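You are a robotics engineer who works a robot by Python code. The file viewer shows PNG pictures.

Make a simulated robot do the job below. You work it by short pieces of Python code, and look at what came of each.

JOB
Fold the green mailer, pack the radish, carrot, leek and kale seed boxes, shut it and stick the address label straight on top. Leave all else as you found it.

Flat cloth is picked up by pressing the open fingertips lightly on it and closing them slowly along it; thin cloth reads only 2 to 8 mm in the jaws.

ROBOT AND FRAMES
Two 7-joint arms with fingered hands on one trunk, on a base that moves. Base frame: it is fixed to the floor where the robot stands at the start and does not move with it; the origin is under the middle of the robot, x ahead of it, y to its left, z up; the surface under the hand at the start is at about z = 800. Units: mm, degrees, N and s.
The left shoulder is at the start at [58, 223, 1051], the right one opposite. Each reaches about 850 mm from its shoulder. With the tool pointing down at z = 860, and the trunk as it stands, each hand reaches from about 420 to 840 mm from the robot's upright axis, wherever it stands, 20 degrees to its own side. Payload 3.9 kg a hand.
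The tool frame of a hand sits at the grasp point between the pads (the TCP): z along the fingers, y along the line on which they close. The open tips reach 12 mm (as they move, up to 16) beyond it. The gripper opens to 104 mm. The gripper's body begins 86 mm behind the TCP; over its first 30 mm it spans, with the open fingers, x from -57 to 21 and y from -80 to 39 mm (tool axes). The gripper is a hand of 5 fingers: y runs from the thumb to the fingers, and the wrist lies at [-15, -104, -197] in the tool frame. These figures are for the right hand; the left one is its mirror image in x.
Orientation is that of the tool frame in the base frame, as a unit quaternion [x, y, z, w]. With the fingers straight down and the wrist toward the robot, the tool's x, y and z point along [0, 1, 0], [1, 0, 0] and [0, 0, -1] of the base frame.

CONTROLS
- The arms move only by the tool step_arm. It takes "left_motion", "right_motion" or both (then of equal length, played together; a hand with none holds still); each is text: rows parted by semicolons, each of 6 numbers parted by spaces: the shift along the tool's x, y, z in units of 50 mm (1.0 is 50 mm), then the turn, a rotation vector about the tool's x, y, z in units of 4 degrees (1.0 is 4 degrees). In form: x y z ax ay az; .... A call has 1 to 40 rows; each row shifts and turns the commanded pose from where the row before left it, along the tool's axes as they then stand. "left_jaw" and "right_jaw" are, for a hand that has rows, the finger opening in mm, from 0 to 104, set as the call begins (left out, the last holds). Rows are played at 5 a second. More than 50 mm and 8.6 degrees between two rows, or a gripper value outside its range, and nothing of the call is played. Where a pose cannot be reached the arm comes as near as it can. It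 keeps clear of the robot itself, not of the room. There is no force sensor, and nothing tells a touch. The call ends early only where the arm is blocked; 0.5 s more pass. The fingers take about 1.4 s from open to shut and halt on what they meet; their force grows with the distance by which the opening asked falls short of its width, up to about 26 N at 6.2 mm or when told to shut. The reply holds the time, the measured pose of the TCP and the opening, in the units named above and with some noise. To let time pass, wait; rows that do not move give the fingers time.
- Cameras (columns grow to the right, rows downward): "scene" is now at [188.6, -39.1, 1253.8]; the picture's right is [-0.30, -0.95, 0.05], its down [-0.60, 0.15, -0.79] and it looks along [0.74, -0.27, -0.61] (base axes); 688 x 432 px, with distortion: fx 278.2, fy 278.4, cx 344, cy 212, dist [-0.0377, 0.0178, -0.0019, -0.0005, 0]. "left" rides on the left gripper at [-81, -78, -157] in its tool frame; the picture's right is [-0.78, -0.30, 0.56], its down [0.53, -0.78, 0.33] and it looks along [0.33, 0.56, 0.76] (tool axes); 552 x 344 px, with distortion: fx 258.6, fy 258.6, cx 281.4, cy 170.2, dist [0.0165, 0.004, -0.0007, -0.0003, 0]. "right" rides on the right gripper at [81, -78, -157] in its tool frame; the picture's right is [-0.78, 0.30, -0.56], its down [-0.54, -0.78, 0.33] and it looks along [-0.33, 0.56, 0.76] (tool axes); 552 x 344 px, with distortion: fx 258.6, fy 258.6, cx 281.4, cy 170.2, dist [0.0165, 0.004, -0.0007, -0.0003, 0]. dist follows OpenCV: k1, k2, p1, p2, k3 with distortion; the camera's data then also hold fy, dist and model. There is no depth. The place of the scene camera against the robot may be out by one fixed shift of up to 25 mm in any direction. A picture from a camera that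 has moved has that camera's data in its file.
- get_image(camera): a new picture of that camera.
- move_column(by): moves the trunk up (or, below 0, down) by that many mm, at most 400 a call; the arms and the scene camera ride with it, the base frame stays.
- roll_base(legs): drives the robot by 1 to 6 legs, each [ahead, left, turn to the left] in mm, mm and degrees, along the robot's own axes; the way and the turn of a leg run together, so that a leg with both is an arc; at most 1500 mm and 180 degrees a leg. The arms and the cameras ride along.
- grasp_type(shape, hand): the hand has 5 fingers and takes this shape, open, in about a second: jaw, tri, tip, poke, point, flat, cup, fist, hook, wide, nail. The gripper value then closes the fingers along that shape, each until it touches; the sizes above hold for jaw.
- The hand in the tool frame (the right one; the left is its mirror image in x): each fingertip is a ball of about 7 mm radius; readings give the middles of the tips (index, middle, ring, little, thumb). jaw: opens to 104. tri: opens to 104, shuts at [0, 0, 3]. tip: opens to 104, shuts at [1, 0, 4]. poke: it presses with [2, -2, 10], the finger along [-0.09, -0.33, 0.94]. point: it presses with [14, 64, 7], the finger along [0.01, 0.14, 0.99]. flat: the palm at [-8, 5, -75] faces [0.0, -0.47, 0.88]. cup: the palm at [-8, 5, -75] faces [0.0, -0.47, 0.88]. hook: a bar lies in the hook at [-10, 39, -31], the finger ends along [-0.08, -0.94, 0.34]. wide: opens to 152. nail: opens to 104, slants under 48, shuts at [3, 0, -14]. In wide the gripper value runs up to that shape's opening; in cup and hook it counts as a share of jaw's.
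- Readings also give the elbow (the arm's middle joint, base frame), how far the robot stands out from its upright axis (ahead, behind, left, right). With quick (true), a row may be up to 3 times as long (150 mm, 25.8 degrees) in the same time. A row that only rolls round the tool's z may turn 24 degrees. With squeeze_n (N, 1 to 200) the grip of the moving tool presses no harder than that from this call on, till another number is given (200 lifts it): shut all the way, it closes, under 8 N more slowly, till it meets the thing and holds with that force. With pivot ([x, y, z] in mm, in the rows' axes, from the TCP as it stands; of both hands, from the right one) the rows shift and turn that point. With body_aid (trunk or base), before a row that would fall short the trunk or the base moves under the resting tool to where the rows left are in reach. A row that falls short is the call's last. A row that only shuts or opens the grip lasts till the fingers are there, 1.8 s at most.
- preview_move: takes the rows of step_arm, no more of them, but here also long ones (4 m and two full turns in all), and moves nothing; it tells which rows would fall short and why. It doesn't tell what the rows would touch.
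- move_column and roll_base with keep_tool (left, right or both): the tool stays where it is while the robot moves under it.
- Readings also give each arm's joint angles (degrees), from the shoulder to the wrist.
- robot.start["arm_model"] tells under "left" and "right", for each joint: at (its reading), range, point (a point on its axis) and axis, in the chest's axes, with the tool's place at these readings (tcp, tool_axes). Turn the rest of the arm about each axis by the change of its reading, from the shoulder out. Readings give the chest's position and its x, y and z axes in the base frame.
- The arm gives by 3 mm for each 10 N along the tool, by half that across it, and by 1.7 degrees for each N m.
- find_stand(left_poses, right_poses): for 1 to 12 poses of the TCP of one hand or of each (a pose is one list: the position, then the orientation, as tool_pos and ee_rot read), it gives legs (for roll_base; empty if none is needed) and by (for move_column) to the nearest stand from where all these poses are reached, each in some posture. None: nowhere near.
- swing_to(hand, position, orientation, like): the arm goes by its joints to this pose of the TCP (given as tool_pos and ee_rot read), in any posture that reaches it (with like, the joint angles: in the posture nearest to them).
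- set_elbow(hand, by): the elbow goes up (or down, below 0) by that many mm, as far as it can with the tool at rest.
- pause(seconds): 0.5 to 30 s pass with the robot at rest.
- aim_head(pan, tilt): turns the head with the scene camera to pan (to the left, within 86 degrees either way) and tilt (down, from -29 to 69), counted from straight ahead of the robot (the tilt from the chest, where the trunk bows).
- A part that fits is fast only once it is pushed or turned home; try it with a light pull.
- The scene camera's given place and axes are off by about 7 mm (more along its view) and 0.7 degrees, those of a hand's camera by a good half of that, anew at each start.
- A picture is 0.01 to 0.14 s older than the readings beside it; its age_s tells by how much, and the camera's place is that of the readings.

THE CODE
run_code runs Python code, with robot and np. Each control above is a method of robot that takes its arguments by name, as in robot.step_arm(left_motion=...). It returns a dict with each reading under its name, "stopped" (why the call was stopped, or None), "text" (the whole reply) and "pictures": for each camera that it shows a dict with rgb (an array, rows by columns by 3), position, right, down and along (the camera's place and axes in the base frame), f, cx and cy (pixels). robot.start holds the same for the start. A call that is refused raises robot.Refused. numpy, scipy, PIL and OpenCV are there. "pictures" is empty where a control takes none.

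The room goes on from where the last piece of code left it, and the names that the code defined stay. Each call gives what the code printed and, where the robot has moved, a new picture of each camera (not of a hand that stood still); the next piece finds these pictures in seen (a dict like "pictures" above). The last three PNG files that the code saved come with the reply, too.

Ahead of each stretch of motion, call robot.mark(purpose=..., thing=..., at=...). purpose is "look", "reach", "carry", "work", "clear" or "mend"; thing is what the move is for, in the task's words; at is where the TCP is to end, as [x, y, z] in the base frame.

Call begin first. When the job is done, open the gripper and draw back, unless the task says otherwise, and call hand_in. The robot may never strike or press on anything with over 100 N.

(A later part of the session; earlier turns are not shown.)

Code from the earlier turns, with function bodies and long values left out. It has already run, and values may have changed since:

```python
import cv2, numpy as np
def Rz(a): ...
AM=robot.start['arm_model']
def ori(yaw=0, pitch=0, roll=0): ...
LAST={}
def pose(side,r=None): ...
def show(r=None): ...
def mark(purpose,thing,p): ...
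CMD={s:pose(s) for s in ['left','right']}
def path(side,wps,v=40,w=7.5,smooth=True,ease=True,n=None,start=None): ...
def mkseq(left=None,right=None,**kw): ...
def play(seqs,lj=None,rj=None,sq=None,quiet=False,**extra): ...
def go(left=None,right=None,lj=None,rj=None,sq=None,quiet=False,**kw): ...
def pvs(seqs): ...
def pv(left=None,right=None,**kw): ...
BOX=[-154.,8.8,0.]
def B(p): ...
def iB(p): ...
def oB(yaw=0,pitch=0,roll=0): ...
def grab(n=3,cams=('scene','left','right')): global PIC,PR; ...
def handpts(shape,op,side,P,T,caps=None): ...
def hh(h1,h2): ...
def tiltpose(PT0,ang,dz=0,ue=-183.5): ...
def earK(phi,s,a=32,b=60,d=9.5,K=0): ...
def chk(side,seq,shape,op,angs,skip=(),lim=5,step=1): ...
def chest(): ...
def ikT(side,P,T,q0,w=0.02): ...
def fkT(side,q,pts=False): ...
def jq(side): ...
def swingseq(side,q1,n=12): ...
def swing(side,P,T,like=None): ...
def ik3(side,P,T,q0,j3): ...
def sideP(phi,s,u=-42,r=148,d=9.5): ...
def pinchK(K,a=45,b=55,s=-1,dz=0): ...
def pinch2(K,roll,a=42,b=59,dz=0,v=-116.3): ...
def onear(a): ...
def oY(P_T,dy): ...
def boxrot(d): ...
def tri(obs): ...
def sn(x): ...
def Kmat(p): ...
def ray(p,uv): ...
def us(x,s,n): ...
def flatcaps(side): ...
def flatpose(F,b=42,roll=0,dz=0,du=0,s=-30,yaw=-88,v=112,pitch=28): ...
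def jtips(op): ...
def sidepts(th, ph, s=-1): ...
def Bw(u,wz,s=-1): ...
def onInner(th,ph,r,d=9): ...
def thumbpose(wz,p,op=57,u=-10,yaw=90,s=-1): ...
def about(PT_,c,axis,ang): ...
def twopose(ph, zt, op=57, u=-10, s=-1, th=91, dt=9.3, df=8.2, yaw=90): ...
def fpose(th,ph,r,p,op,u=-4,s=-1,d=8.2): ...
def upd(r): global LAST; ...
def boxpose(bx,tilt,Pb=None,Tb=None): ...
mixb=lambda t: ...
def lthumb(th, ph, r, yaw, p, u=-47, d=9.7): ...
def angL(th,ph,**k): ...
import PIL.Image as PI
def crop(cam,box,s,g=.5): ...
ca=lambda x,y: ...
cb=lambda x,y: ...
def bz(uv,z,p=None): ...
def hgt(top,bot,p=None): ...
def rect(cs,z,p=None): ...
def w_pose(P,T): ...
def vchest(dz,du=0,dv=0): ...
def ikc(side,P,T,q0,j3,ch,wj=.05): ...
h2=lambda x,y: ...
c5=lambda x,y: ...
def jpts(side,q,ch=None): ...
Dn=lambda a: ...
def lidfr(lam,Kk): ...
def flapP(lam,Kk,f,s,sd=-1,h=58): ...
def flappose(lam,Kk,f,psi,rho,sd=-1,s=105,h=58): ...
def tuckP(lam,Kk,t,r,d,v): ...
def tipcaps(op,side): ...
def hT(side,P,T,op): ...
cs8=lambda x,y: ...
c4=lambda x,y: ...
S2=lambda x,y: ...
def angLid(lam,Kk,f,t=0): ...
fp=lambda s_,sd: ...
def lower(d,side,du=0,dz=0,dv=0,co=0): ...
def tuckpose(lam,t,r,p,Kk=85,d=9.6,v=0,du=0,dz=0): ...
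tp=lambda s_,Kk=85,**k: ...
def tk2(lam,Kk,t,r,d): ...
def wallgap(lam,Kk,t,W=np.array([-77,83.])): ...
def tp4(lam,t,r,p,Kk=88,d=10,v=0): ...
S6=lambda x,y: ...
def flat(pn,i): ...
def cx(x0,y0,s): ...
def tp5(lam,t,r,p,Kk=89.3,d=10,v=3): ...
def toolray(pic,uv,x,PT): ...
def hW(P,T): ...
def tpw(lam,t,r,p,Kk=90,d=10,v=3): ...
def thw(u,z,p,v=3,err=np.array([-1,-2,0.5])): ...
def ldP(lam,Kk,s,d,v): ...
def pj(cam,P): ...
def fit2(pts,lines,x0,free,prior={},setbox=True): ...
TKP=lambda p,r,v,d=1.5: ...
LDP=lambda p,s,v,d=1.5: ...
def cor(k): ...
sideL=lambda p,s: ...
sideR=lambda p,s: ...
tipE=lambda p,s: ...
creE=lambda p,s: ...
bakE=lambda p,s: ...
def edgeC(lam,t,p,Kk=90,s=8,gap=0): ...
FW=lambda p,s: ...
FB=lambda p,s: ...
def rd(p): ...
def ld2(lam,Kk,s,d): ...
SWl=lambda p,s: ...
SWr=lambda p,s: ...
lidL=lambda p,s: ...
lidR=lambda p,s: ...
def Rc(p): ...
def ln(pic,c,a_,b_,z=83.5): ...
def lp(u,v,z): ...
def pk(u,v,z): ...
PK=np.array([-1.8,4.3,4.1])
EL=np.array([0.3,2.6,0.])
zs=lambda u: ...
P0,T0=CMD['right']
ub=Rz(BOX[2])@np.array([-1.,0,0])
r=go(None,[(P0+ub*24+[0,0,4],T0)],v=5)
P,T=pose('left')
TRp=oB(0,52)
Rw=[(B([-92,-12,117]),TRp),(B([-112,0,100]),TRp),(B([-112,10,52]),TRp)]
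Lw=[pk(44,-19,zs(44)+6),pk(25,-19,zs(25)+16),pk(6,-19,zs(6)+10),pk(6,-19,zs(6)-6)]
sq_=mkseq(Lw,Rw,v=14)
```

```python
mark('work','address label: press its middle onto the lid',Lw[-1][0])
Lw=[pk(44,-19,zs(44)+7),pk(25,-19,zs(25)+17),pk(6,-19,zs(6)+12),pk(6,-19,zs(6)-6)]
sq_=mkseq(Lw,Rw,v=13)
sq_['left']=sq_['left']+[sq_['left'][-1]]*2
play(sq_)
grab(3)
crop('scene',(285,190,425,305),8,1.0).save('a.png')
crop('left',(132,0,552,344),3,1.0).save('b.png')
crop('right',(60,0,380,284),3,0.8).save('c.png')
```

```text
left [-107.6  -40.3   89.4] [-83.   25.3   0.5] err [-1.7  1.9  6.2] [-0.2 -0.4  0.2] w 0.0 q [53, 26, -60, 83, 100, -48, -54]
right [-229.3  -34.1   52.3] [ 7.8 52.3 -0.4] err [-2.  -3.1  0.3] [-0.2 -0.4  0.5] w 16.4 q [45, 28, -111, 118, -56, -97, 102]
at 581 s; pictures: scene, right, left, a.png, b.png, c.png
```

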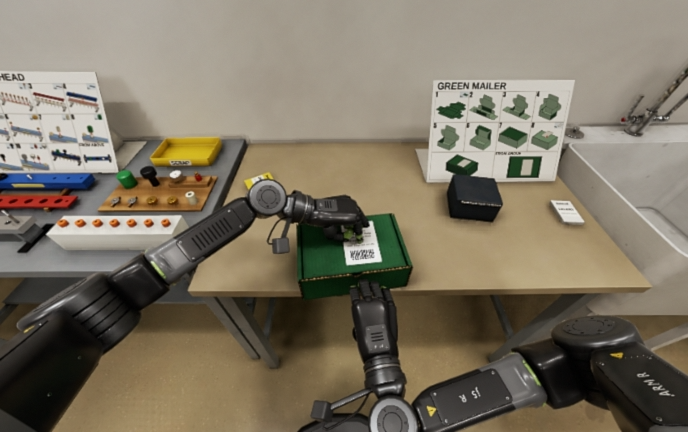

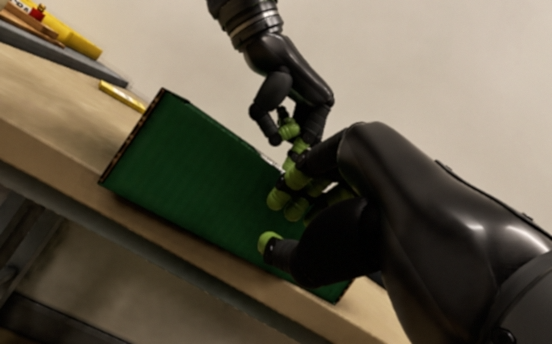

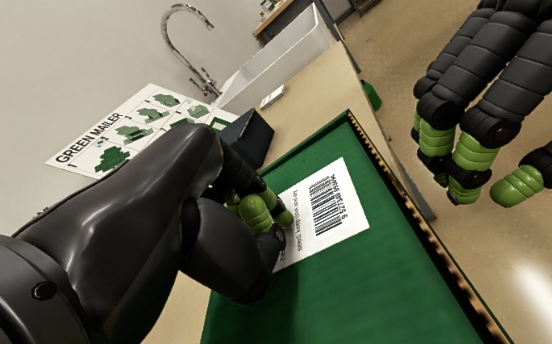

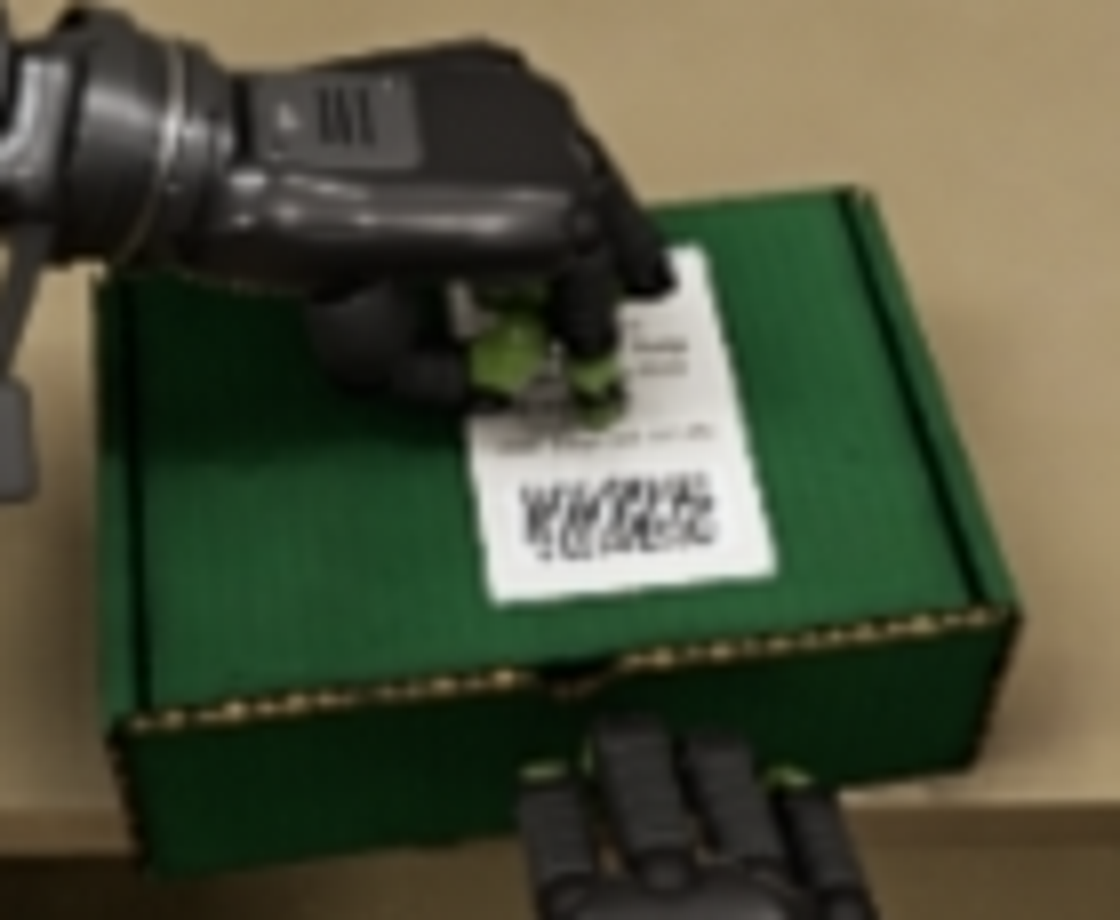

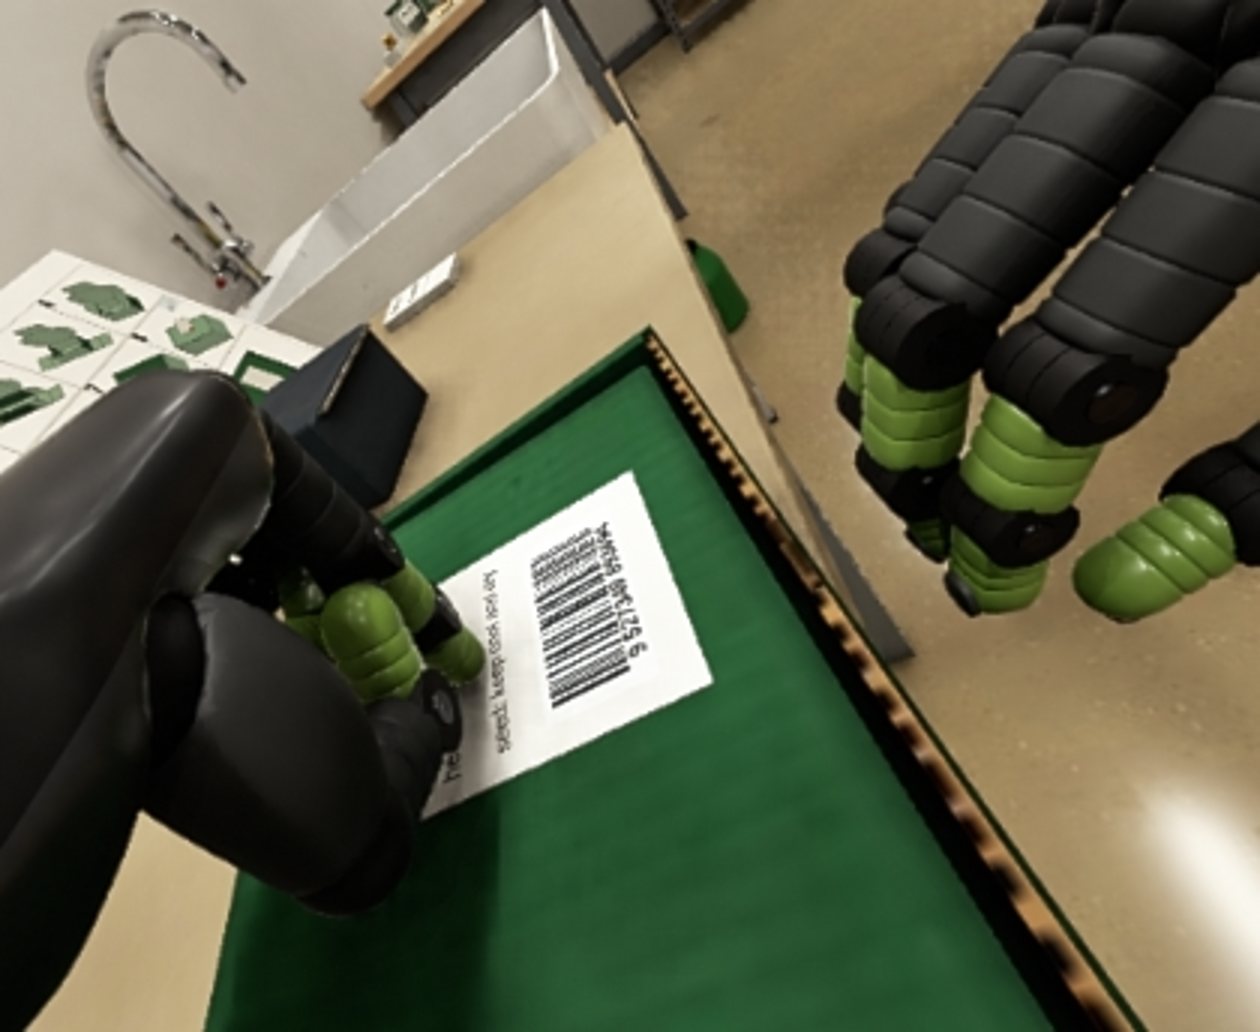

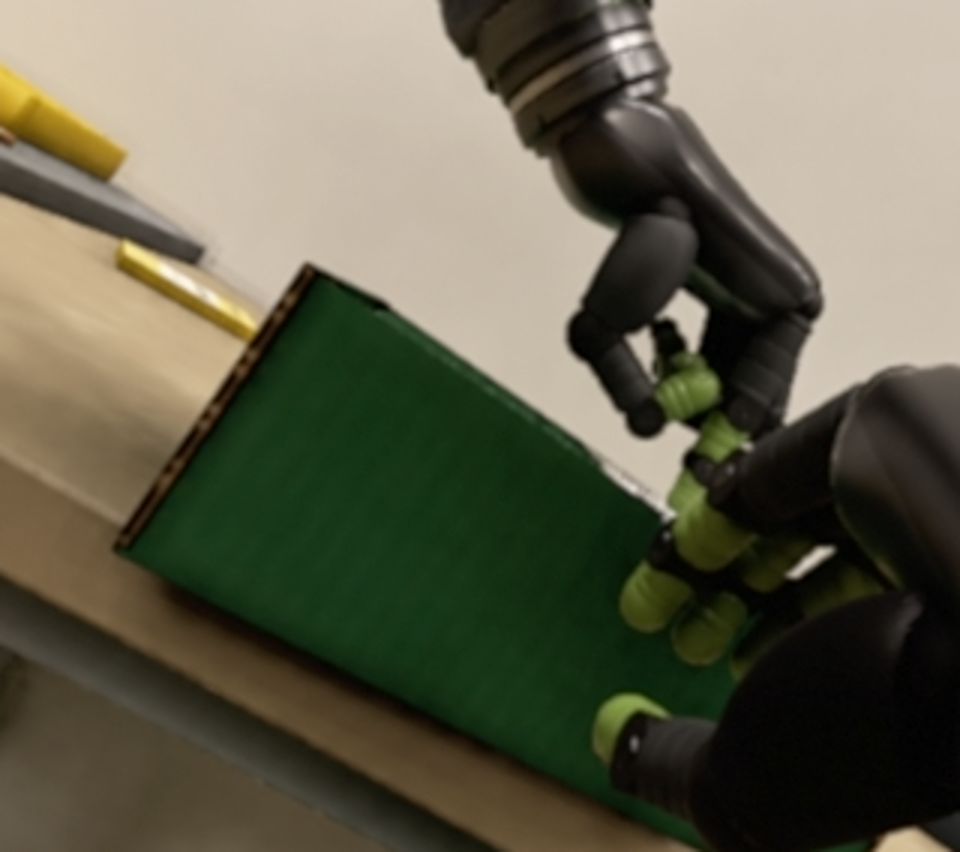

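```python
Lw=[pk(6,-19,zs(6)+7),pk(-13,-19,zs(-13)+17),pk(-33,-19,zs(-33)+12),pk(-33,-19,zs(-33)-6)]
mark('work','address label: press its near end onto the lid',Lw[-1][0])
s_=path('left',Lw,v=13);s_=s_+[s_[-1]]*2
play({'left':s_})
grab(3)
crop('scene',(285,190,425,305),8,1.0).save('a.png')
crop('left',(132,0,552,344),3,1.0).save('b.png')
```

```text
left [-145.8  -44.6   88.9] [-83.1  25.4   0.4] err [-1.2  2.4  7.3] [-0.3 -0.4  0. ] w 0.0 q [51, 30, -63, 92, 96, -44, -47]
at 583 s; pictures: scene, left, a.png, b.png
```

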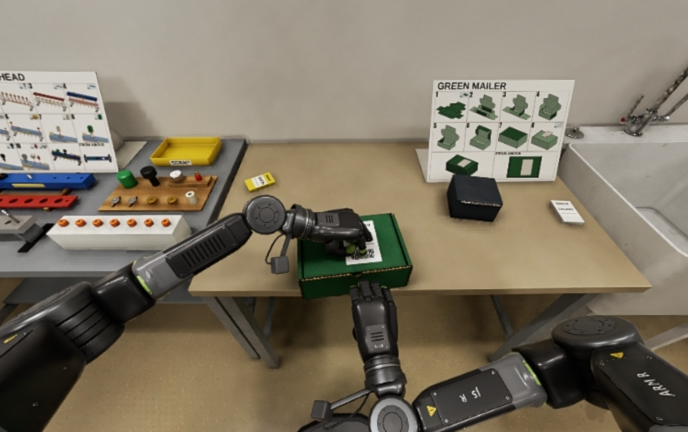

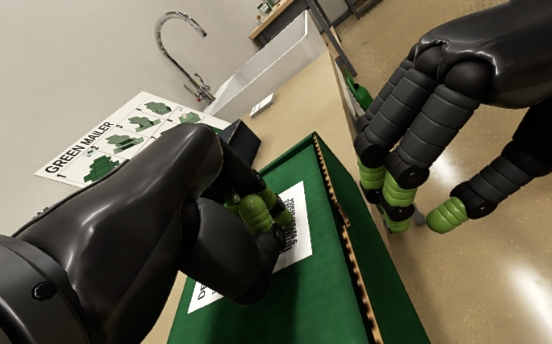

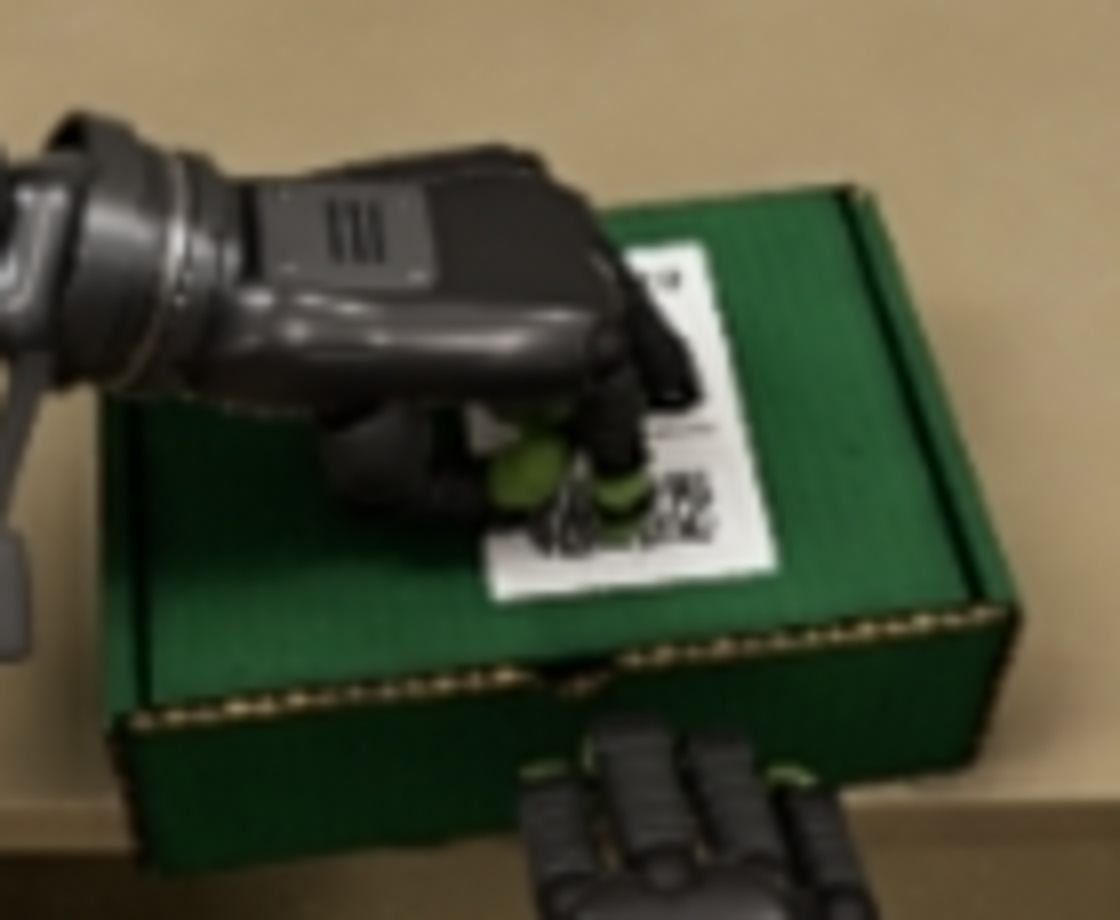

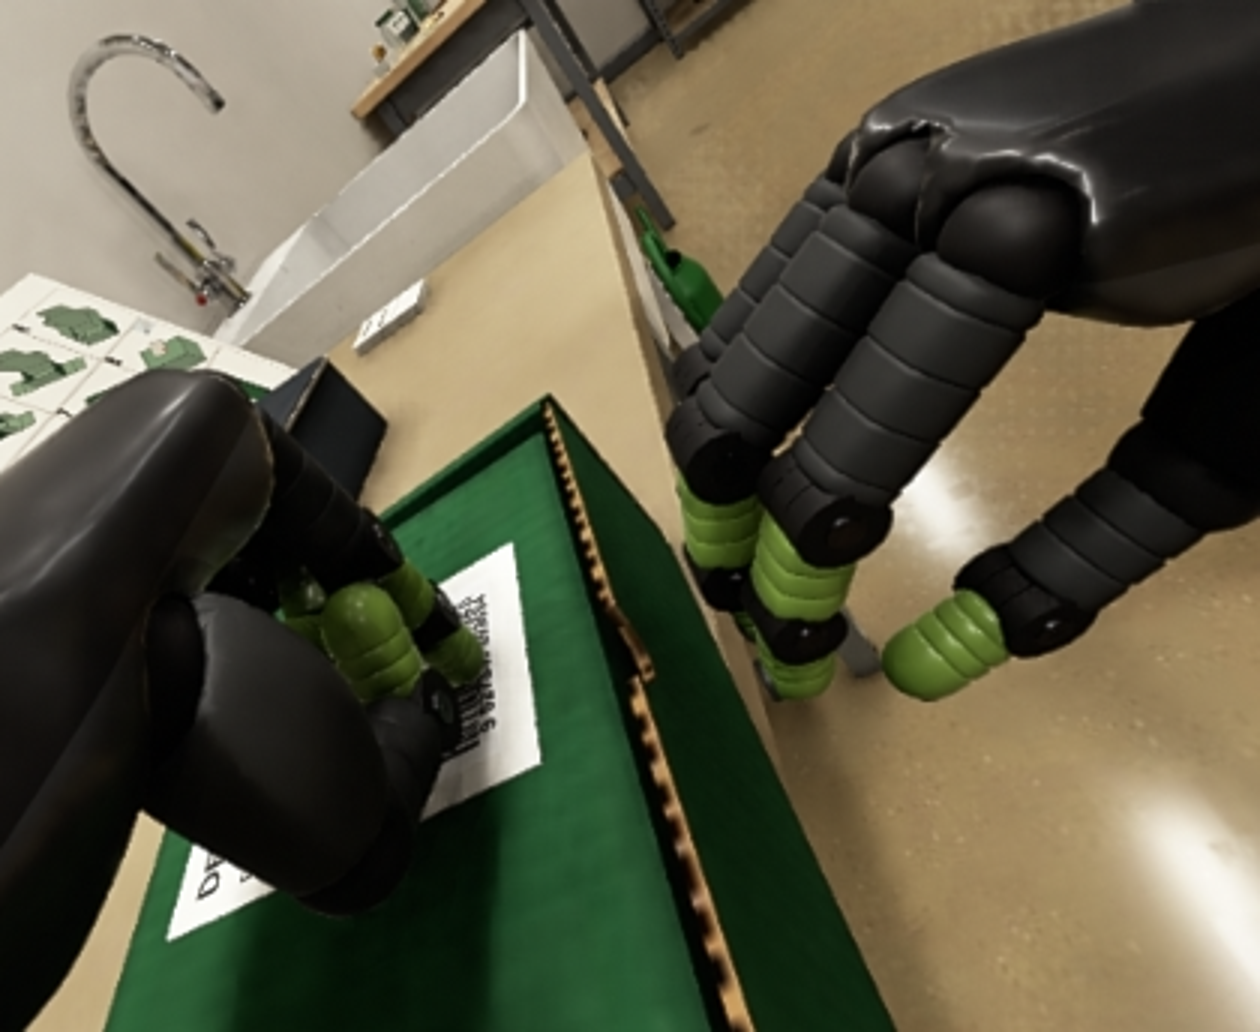

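```python
TLe=oB(-75,35)
Lw=[pk(-33,-19,zs(-33)+12),(B([-36,10,135]),oB(-87,27)),(B([-45,110,185]),TLe)]
sL=path('left',Lw,v=28)
sR=[CMD['right']]*3+path('right',[(B([-55,12,52]),TRp)],v=10)
print(len(sL),len(sR))
N=max(len(sL),len(sR))
sL=path('left',Lw,v=28,n=N-2);sL=sL+[sL[-1]]*2
pvs({'left':sL,'right':sR})
for (Pl,Tl),(Pr,Tr) in zip(sL,sR):
    print(iB(Pl+Tl@PK+EL).round(0),iB(Pr).round(0),hh(handpts('jaw',0,'left',Pl,Tl),handpts('jaw',24,'right',Pr,Tr)))
print(ikc('left',*Lw[-1],np.array(LAST['left_joint angles']),-63,chest()))
```

```text
8 11
11 rows: every row is in reach
left fingertips at the last pose, as now bent (base frame): [[483.0, 44.0, 983.0], [491.0, 78.0, 1021.0], [507.0, 86.0, 1026.0], [518.0, 93.0, 1030.0], [477.0, 73.0, 1017.0]]
right fingertips at the last pose, as now bent (base frame): [[468.0, -47.0, 862.0], [465.0, -64.0, 862.0], [459.0, -79.0, 864.0], [447.0, -93.0, 873.0], [447.0, -49.0, 837.0]]
[-33. -19.  90.] [-112.   10.   52.] (50, 'idxT', 'ring')
[-34. -16. 109.] [-112.   10.   52.] (54, 'idxT', 'ring')
[-36.  -0. 127.] [-112.   10.   52.] (59, 'idxT', 'mid')
[-38.  17. 142.] [-108.   10.   52.] (60, 'idxT', 'idx')
[-40.  36. 156.] [-101.   10.   52.] (63, 'idxT', 'idx')
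[-41.  56. 167.] [-92.  11.  52.] (71, 'idxT', 'idx')
[-43.  77. 176.] [-84.  11.  52.] (83, 'idxT', 'idx')
[-44.  96. 182.] [-75.  11.  52.] (96, 'idxT', 'idx')
[-45. 106. 184.] [-66.  12.  52.] (102, 'idxT', 'idx')
[-45. 106. 184.] [-59.  12.  52.] (101, 'idxT', 'idx')
[-45. 106. 184.] [-55.  12.  52.] (99, 'idxT', 'palm')
([53, 60, -63, 117, 107, -25, -39], np.float64(0.0))
at 583 s; pictures: scene
```

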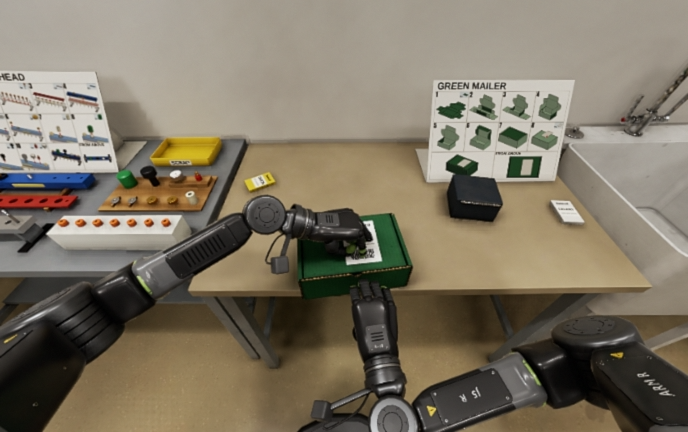

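```python
mark('work','green mailer: push it back wholly onto the table',sR[-1][0])
play({'left':sL,'right':sR})
grab(3)
crop('scene',(285,180,425,305),8,1.0).save('a.png')
crop('left',(132,0,552,344),3,1.0).save('b.png')
crop('right',(60,0,380,284),3,0.8).save('c.png')
```

```text
left [-172.7   80.   183.7] [-68.2  34.9   0.1] err [ 0.3  3.6 -1.3] [ 0.1 -0.  -0.1] w 0.0 q [43, 57, -50, 117, 102, -32, -37]
right [-169.8  -22.6   52.5] [ 7.8 52.4 -0.5] err [ 1.2 -0.5  0.5] [-0.3 -0.4  0.3] w 16.3 q [49, 26, -107, 111, -50, -90, 104]
at 587 s; pictures: scene, right, left, a.png, b.png, c.png
```

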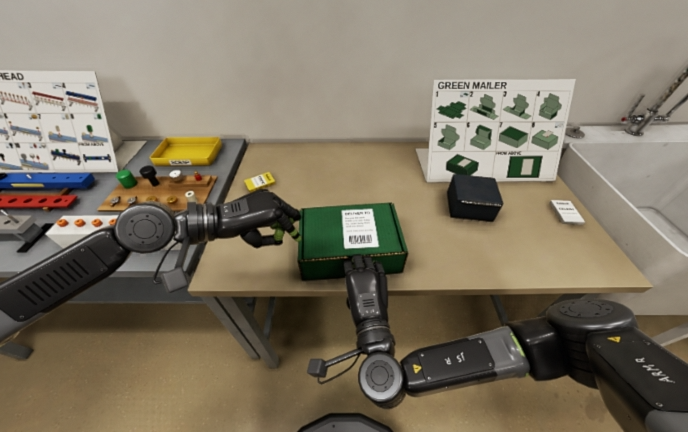

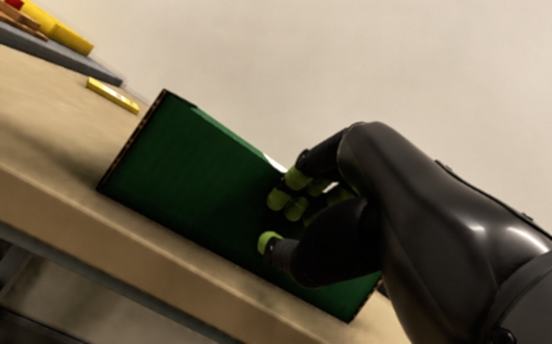

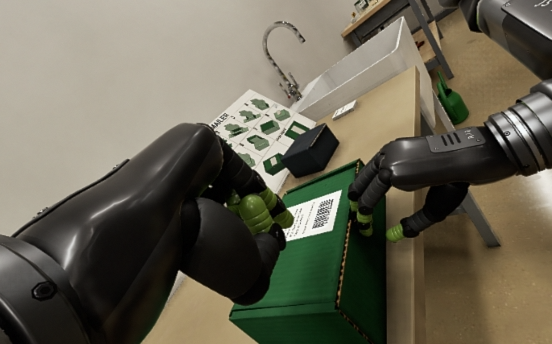

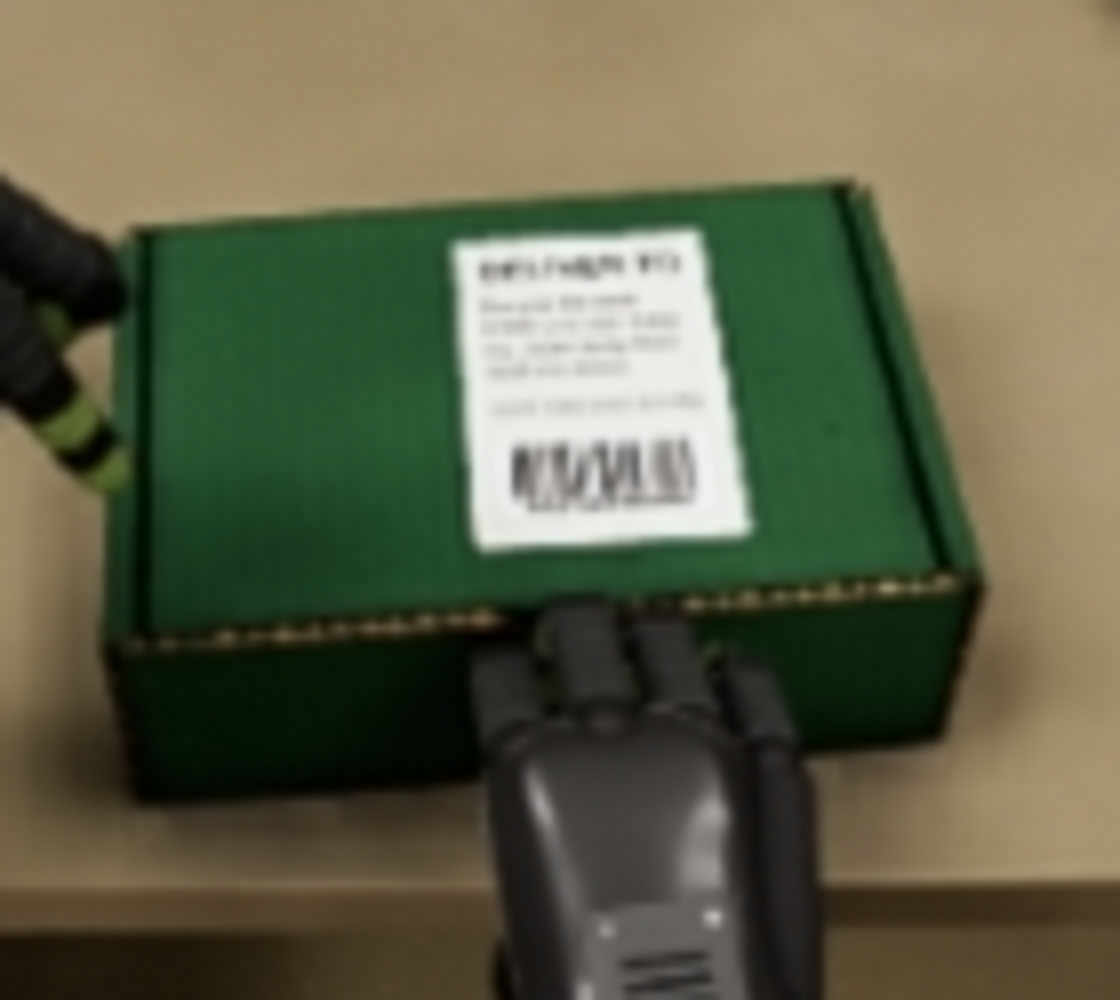

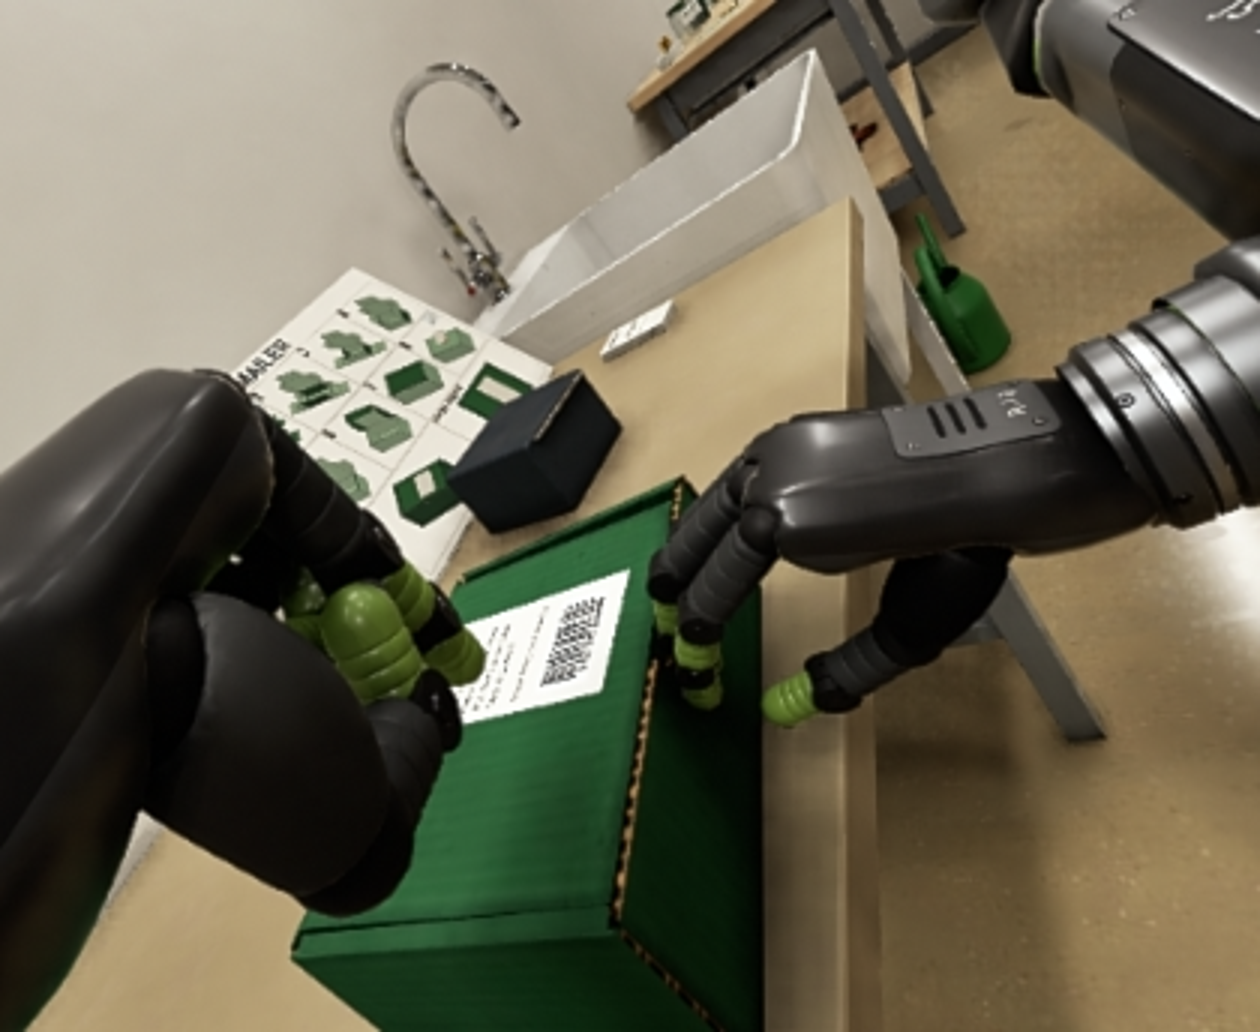

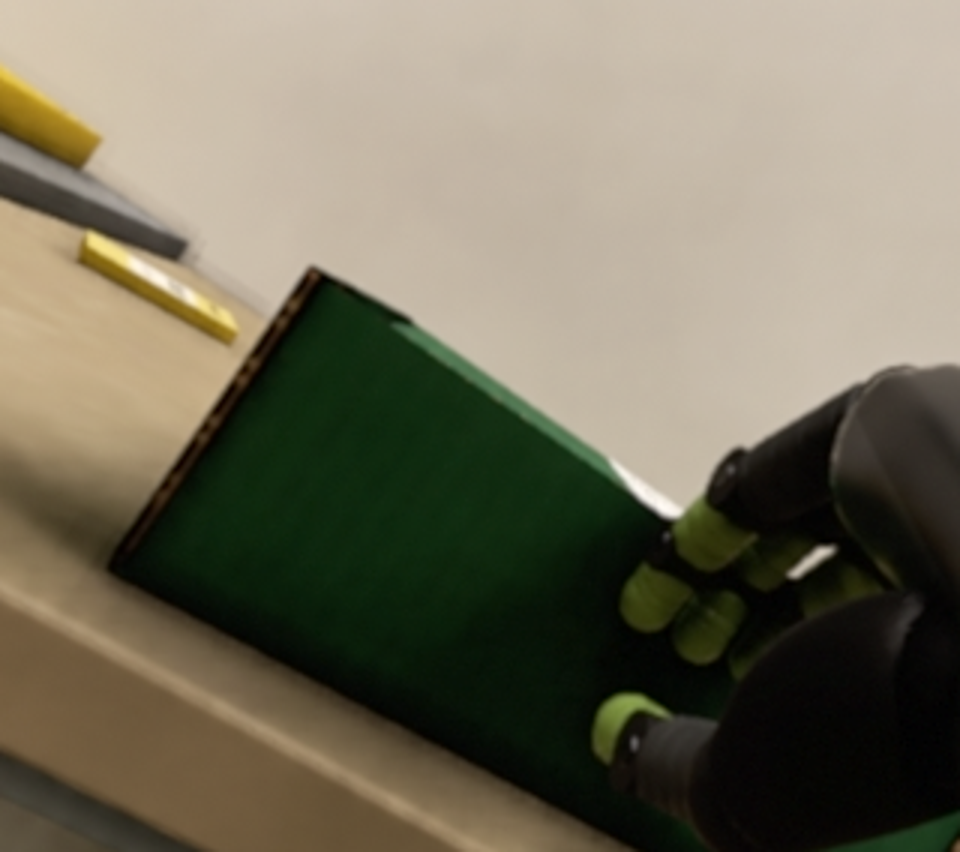

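```python
R1=[(np.array([-215,-35,62.]),ori(9,53))]
R2=[(np.array([-235,-85,120.]),ori(16,55)),(np.array([-225,-170,185.]),ori(25,55))]
L2=[(np.array([-195,140,215.]),ori(-55,42))]
s1=path('right',R1,v=25,ease=False)
s2=path('right',R2,v=35,start=R1[-1])
pvs({'right':s1+s2})
sl=path('left',L2,n=len(s2));pvs({'left':sl})
print(len(s1),len(s2),len(sl))
print(ikc('right',*R2[-1],np.array(LAST['right_joint angles']),-100,chest()),AM['right']['range'])
print(ikc('left',*L2[-1],np.array(LAST['left_joint angles']),-50,chest()))
```

```text
9 rows: every row is in reach
right fingertips at the last pose, as now bent (base frame): [[369.0, -167.0, 996.0], [371.0, -184.0, 996.0], [370.0, -201.0, 998.0], [363.0, -217.0, 1007.0], [351.0, -176.0, 971.0]]
7 rows: every row is in reach
left fingertips at the last pose, as now bent (base frame): [[482.0, 111.0, 1013.0], [482.0, 150.0, 1047.0], [495.0, 162.0, 1051.0], [504.0, 171.0, 1055.0], [469.0, 141.0, 1043.0]]
2 7 7
([53, 77, -100, 142, -64, -52, 118], np.float64(0.0)) [[-66.0, 170.0], [-23.0, 147.0], [-147.0, 147.0], [2.0, 144.0], [-164.0, 164.0], [-115.0, 115.0], [-172.0, 172.0]]
([36, 76, -50, 129, 109, -9, -38], np.float64(0.0))
at 587 s; pictures: scene
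```

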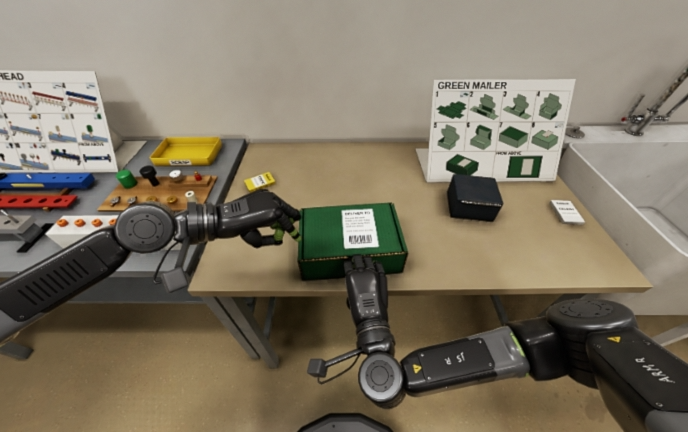

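```python
R2=[(np.array([-228,-80,118.]),ori(14,55)),(np.array([-215,-150,178.]),ori(18,55))]
print(ikc('right',*R2[-1],np.array(LAST['right_joint angles']),-100,chest()))
mark('clear','green mailer: let go and draw back',R2[-1][0])
play({'right':s1},quiet=True)
s2=path('right',R2,v=35);sl=path('left',L2,n=len(s2))
play({'left':sl,'right':s2},lj=104,rj=104)
grab(4)
crop('scene',(285,180,425,305),8,1.0).save('a.png')
crop('left',(132,0,552,344),3,1.0).save('b.png')
crop('right',(0,60,380,344),3,0.8).save('c.png')
```

```text
([52, 67, -100, 142, -57, -66, 107], np.float64(0.0))
left [-195.4  141.2  216.1] [-55.5  42.1   0.4] err [-0.4  1.2  1.1] [ 0.1 -0.3 -0.2] w 0.0 q [27, 75, -40, 129, 110, -12, -40]
right [-215.7 -152.7  179.3] [18.4 54.9 -0.4] err [-0.7 -2.7  1.3] [-0.3  0.   0. ] w 99.3 q [65, 65, -115, 142, -56, -71, 110]
at 590 s; pictures: scene, right, left, a.png, b.png, c.png
```

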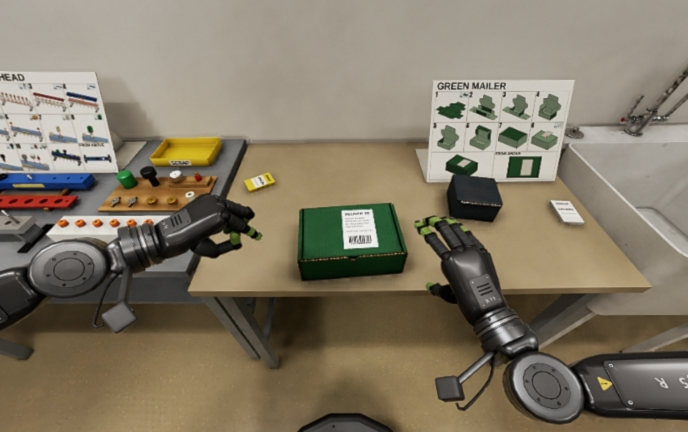

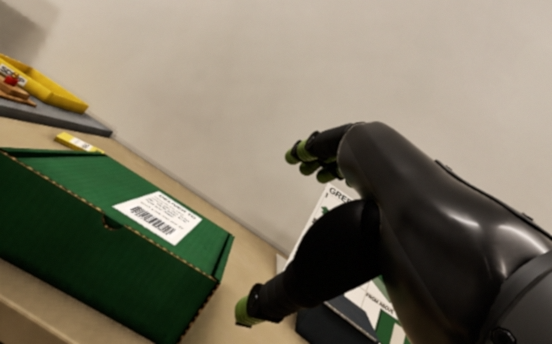

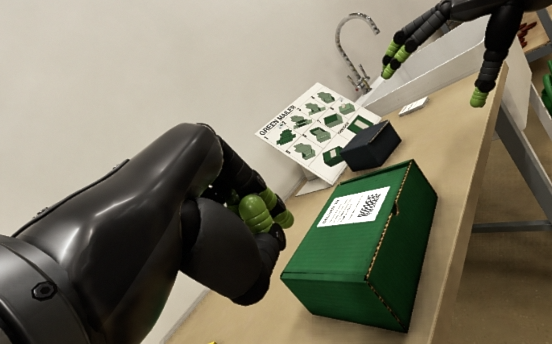

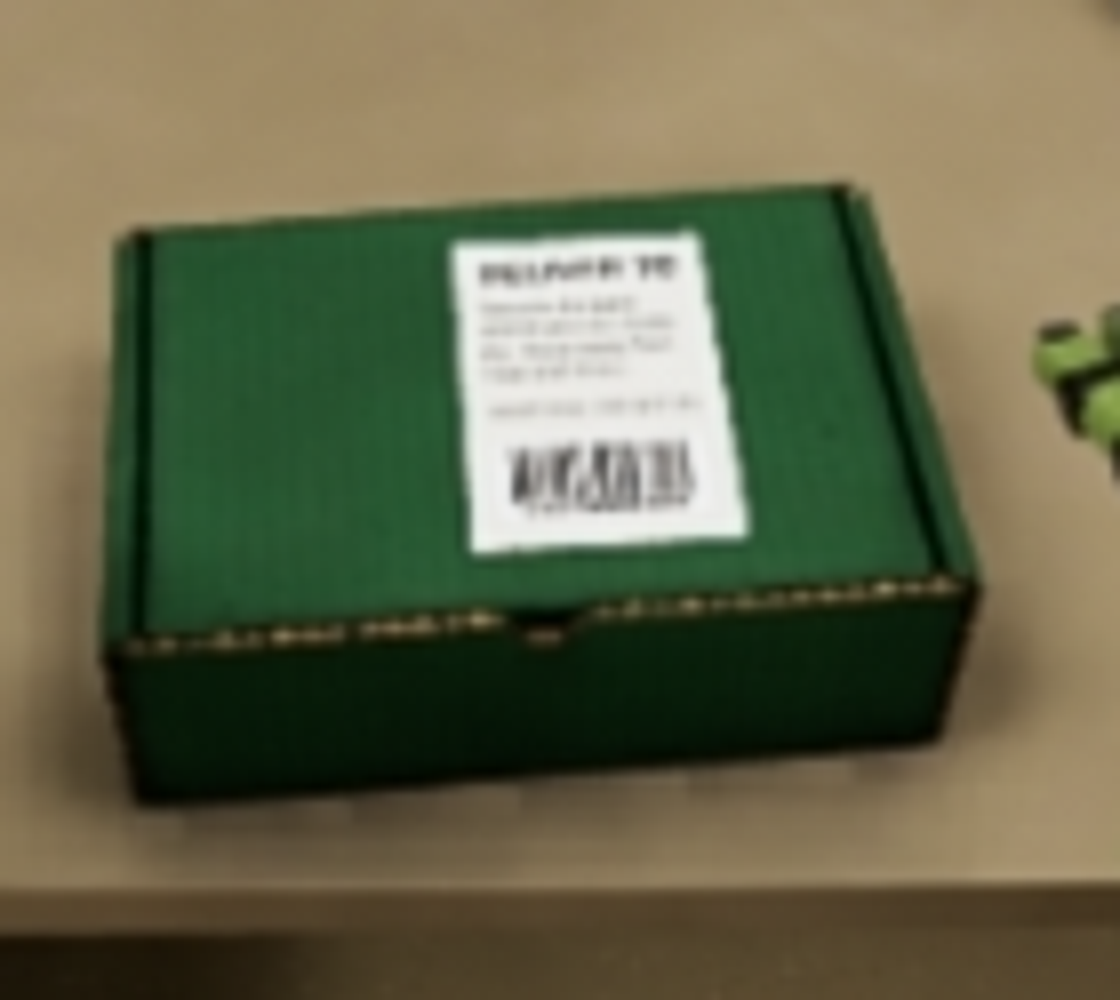

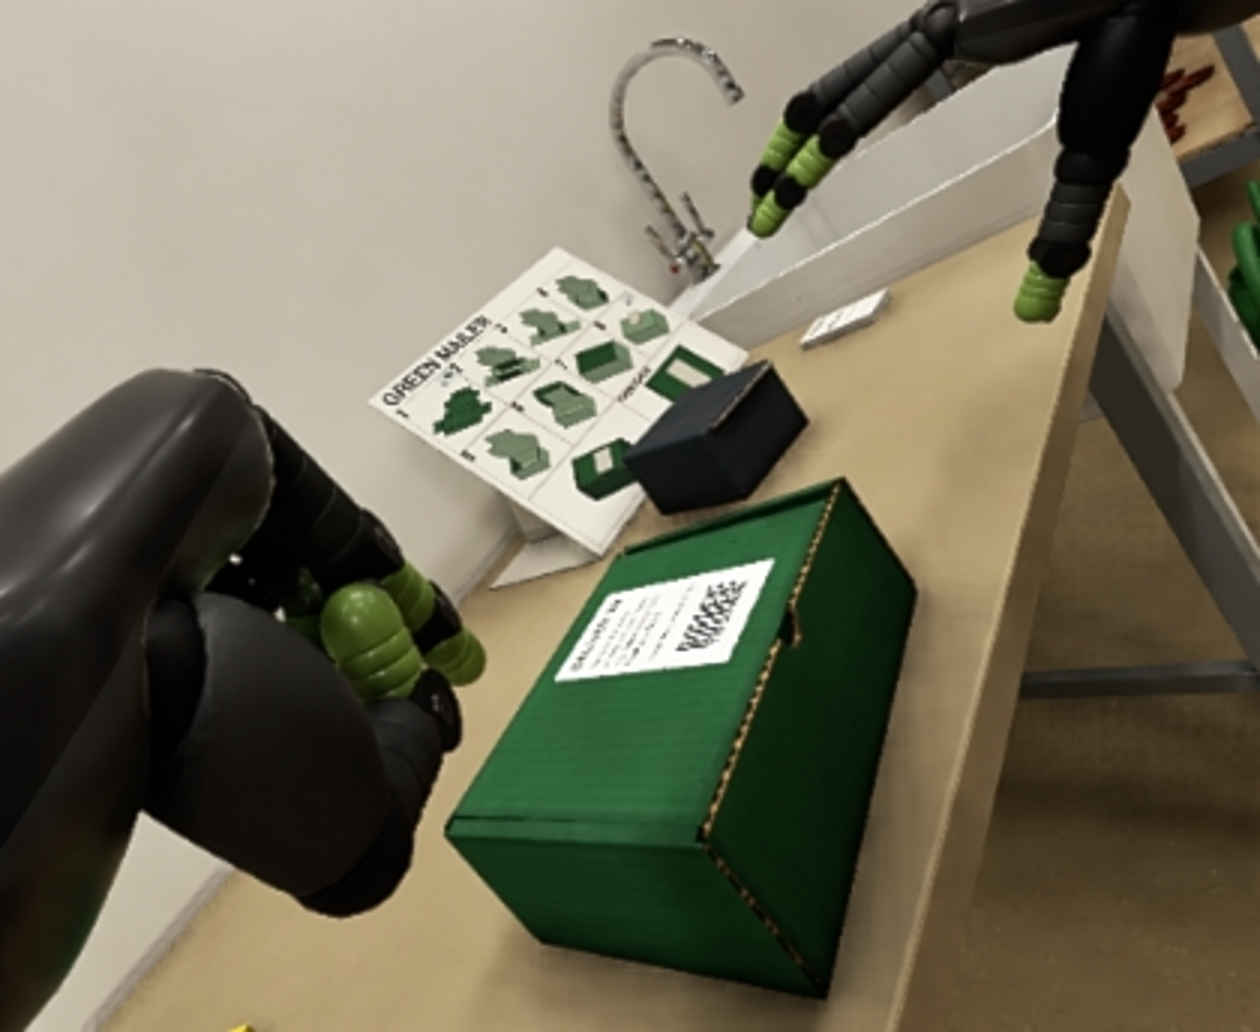

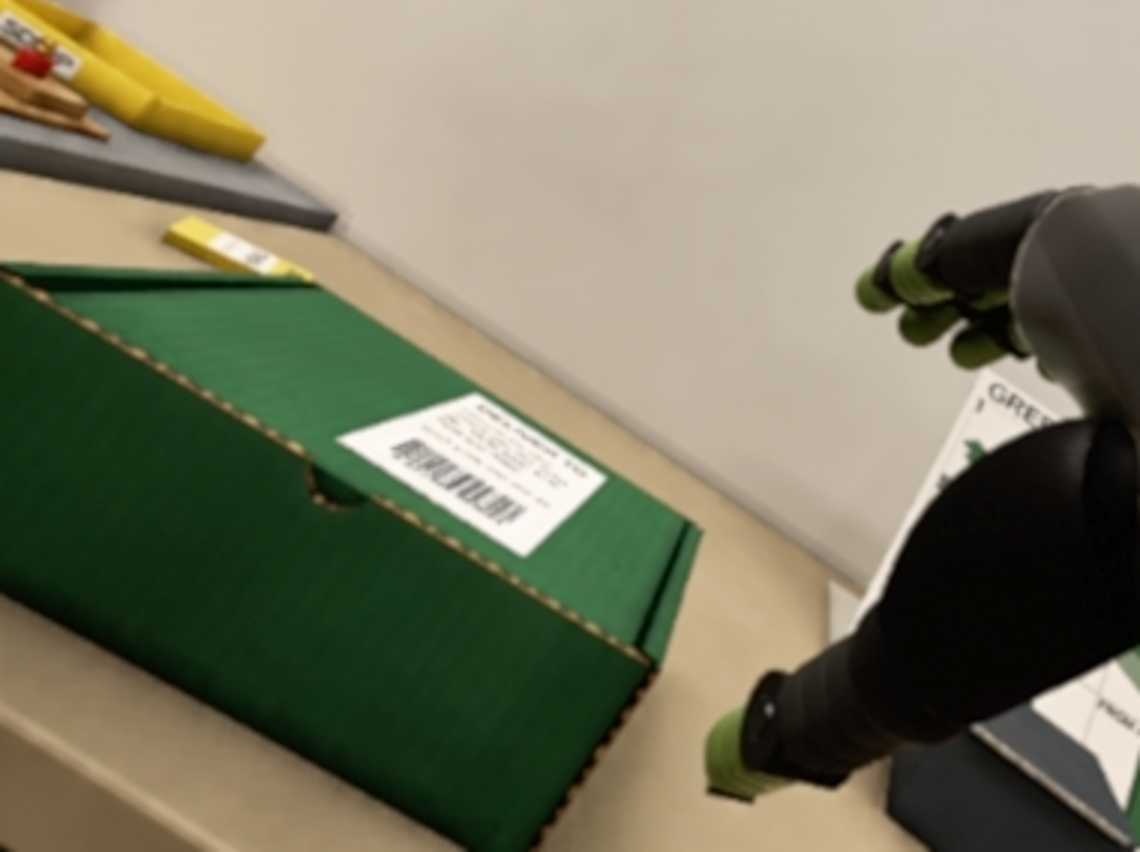

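```python
mark('clear','green mailer: open the left hand',CMD['left'][0])
r=upd(robot.grasp_type(shape='jaw',hand='left'));print(r['left_grip_width'],r['right_grip_width'],r['stopped'])
grab(4)
pic=PIC['scene'];c_=cx(285,180,8)
print('label L',ln(pic,c_,(472,553),(451,243),81),'R',ln(pic,c_,(748,537),(698,232),81))
print('label near',ln(pic,c_,(472,553),(748,537),79),'far',ln(pic,c_,(451,243),(698,232),83))
print('box front',ln(pic,c_,(120,651),(968,582),83),'back',ln(pic,c_,(140,231),(848,185),84),'L',ln(pic,c_,(104,655),(116,243),83),'R',ln(pic,c_,(982,582),(866,195),83))
print('bottom corners',bz(c_(138,803),0,pic).round(0),bz(c_(942,741),0,pic).round(0))
p0=robot.start['pictures']['scene']
PI.fromarray(np.asarray(p0['rgb'],'uint8')).resize((1376,864),PI.BICUBIC).save('a.png')
crop('scene',(0,0,688,432),2,1.0).save('b.png')
crop('scene',(425,70,585,195),7,1.0).save('c.png')
```

```text
97.0 99.3 None
label L ([-8.8, 19.6], [110.5, 10.3], np.float64(-4.5)) R ([-14.0, -57.2], [104.4, -67.3], np.float64(-4.9))
label near ([-7.3, 19.4], [-12.6, -57.7], np.float64(-3.9)) far ([108.5, 10.5], [102.5, -66.8], np.float64(-4.4))
box front ([-29.3, 116.8], [-38.7, -112.8], np.float64(-2.4)) back ([126.3, 106.5], [115.5, -118.3], np.float64(-2.7)) L ([-30.0, 121.1], [123.0, 114.2], np.float64(-2.6)) R ([-39.3, -116.6], [111.3, -123.2], np.float64(-2.5))
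bottom corners [-156.   90.    0.] [-139. -149.    0.]
at 596 s; pictures: scene, left, a.png, b.png, c.png
```

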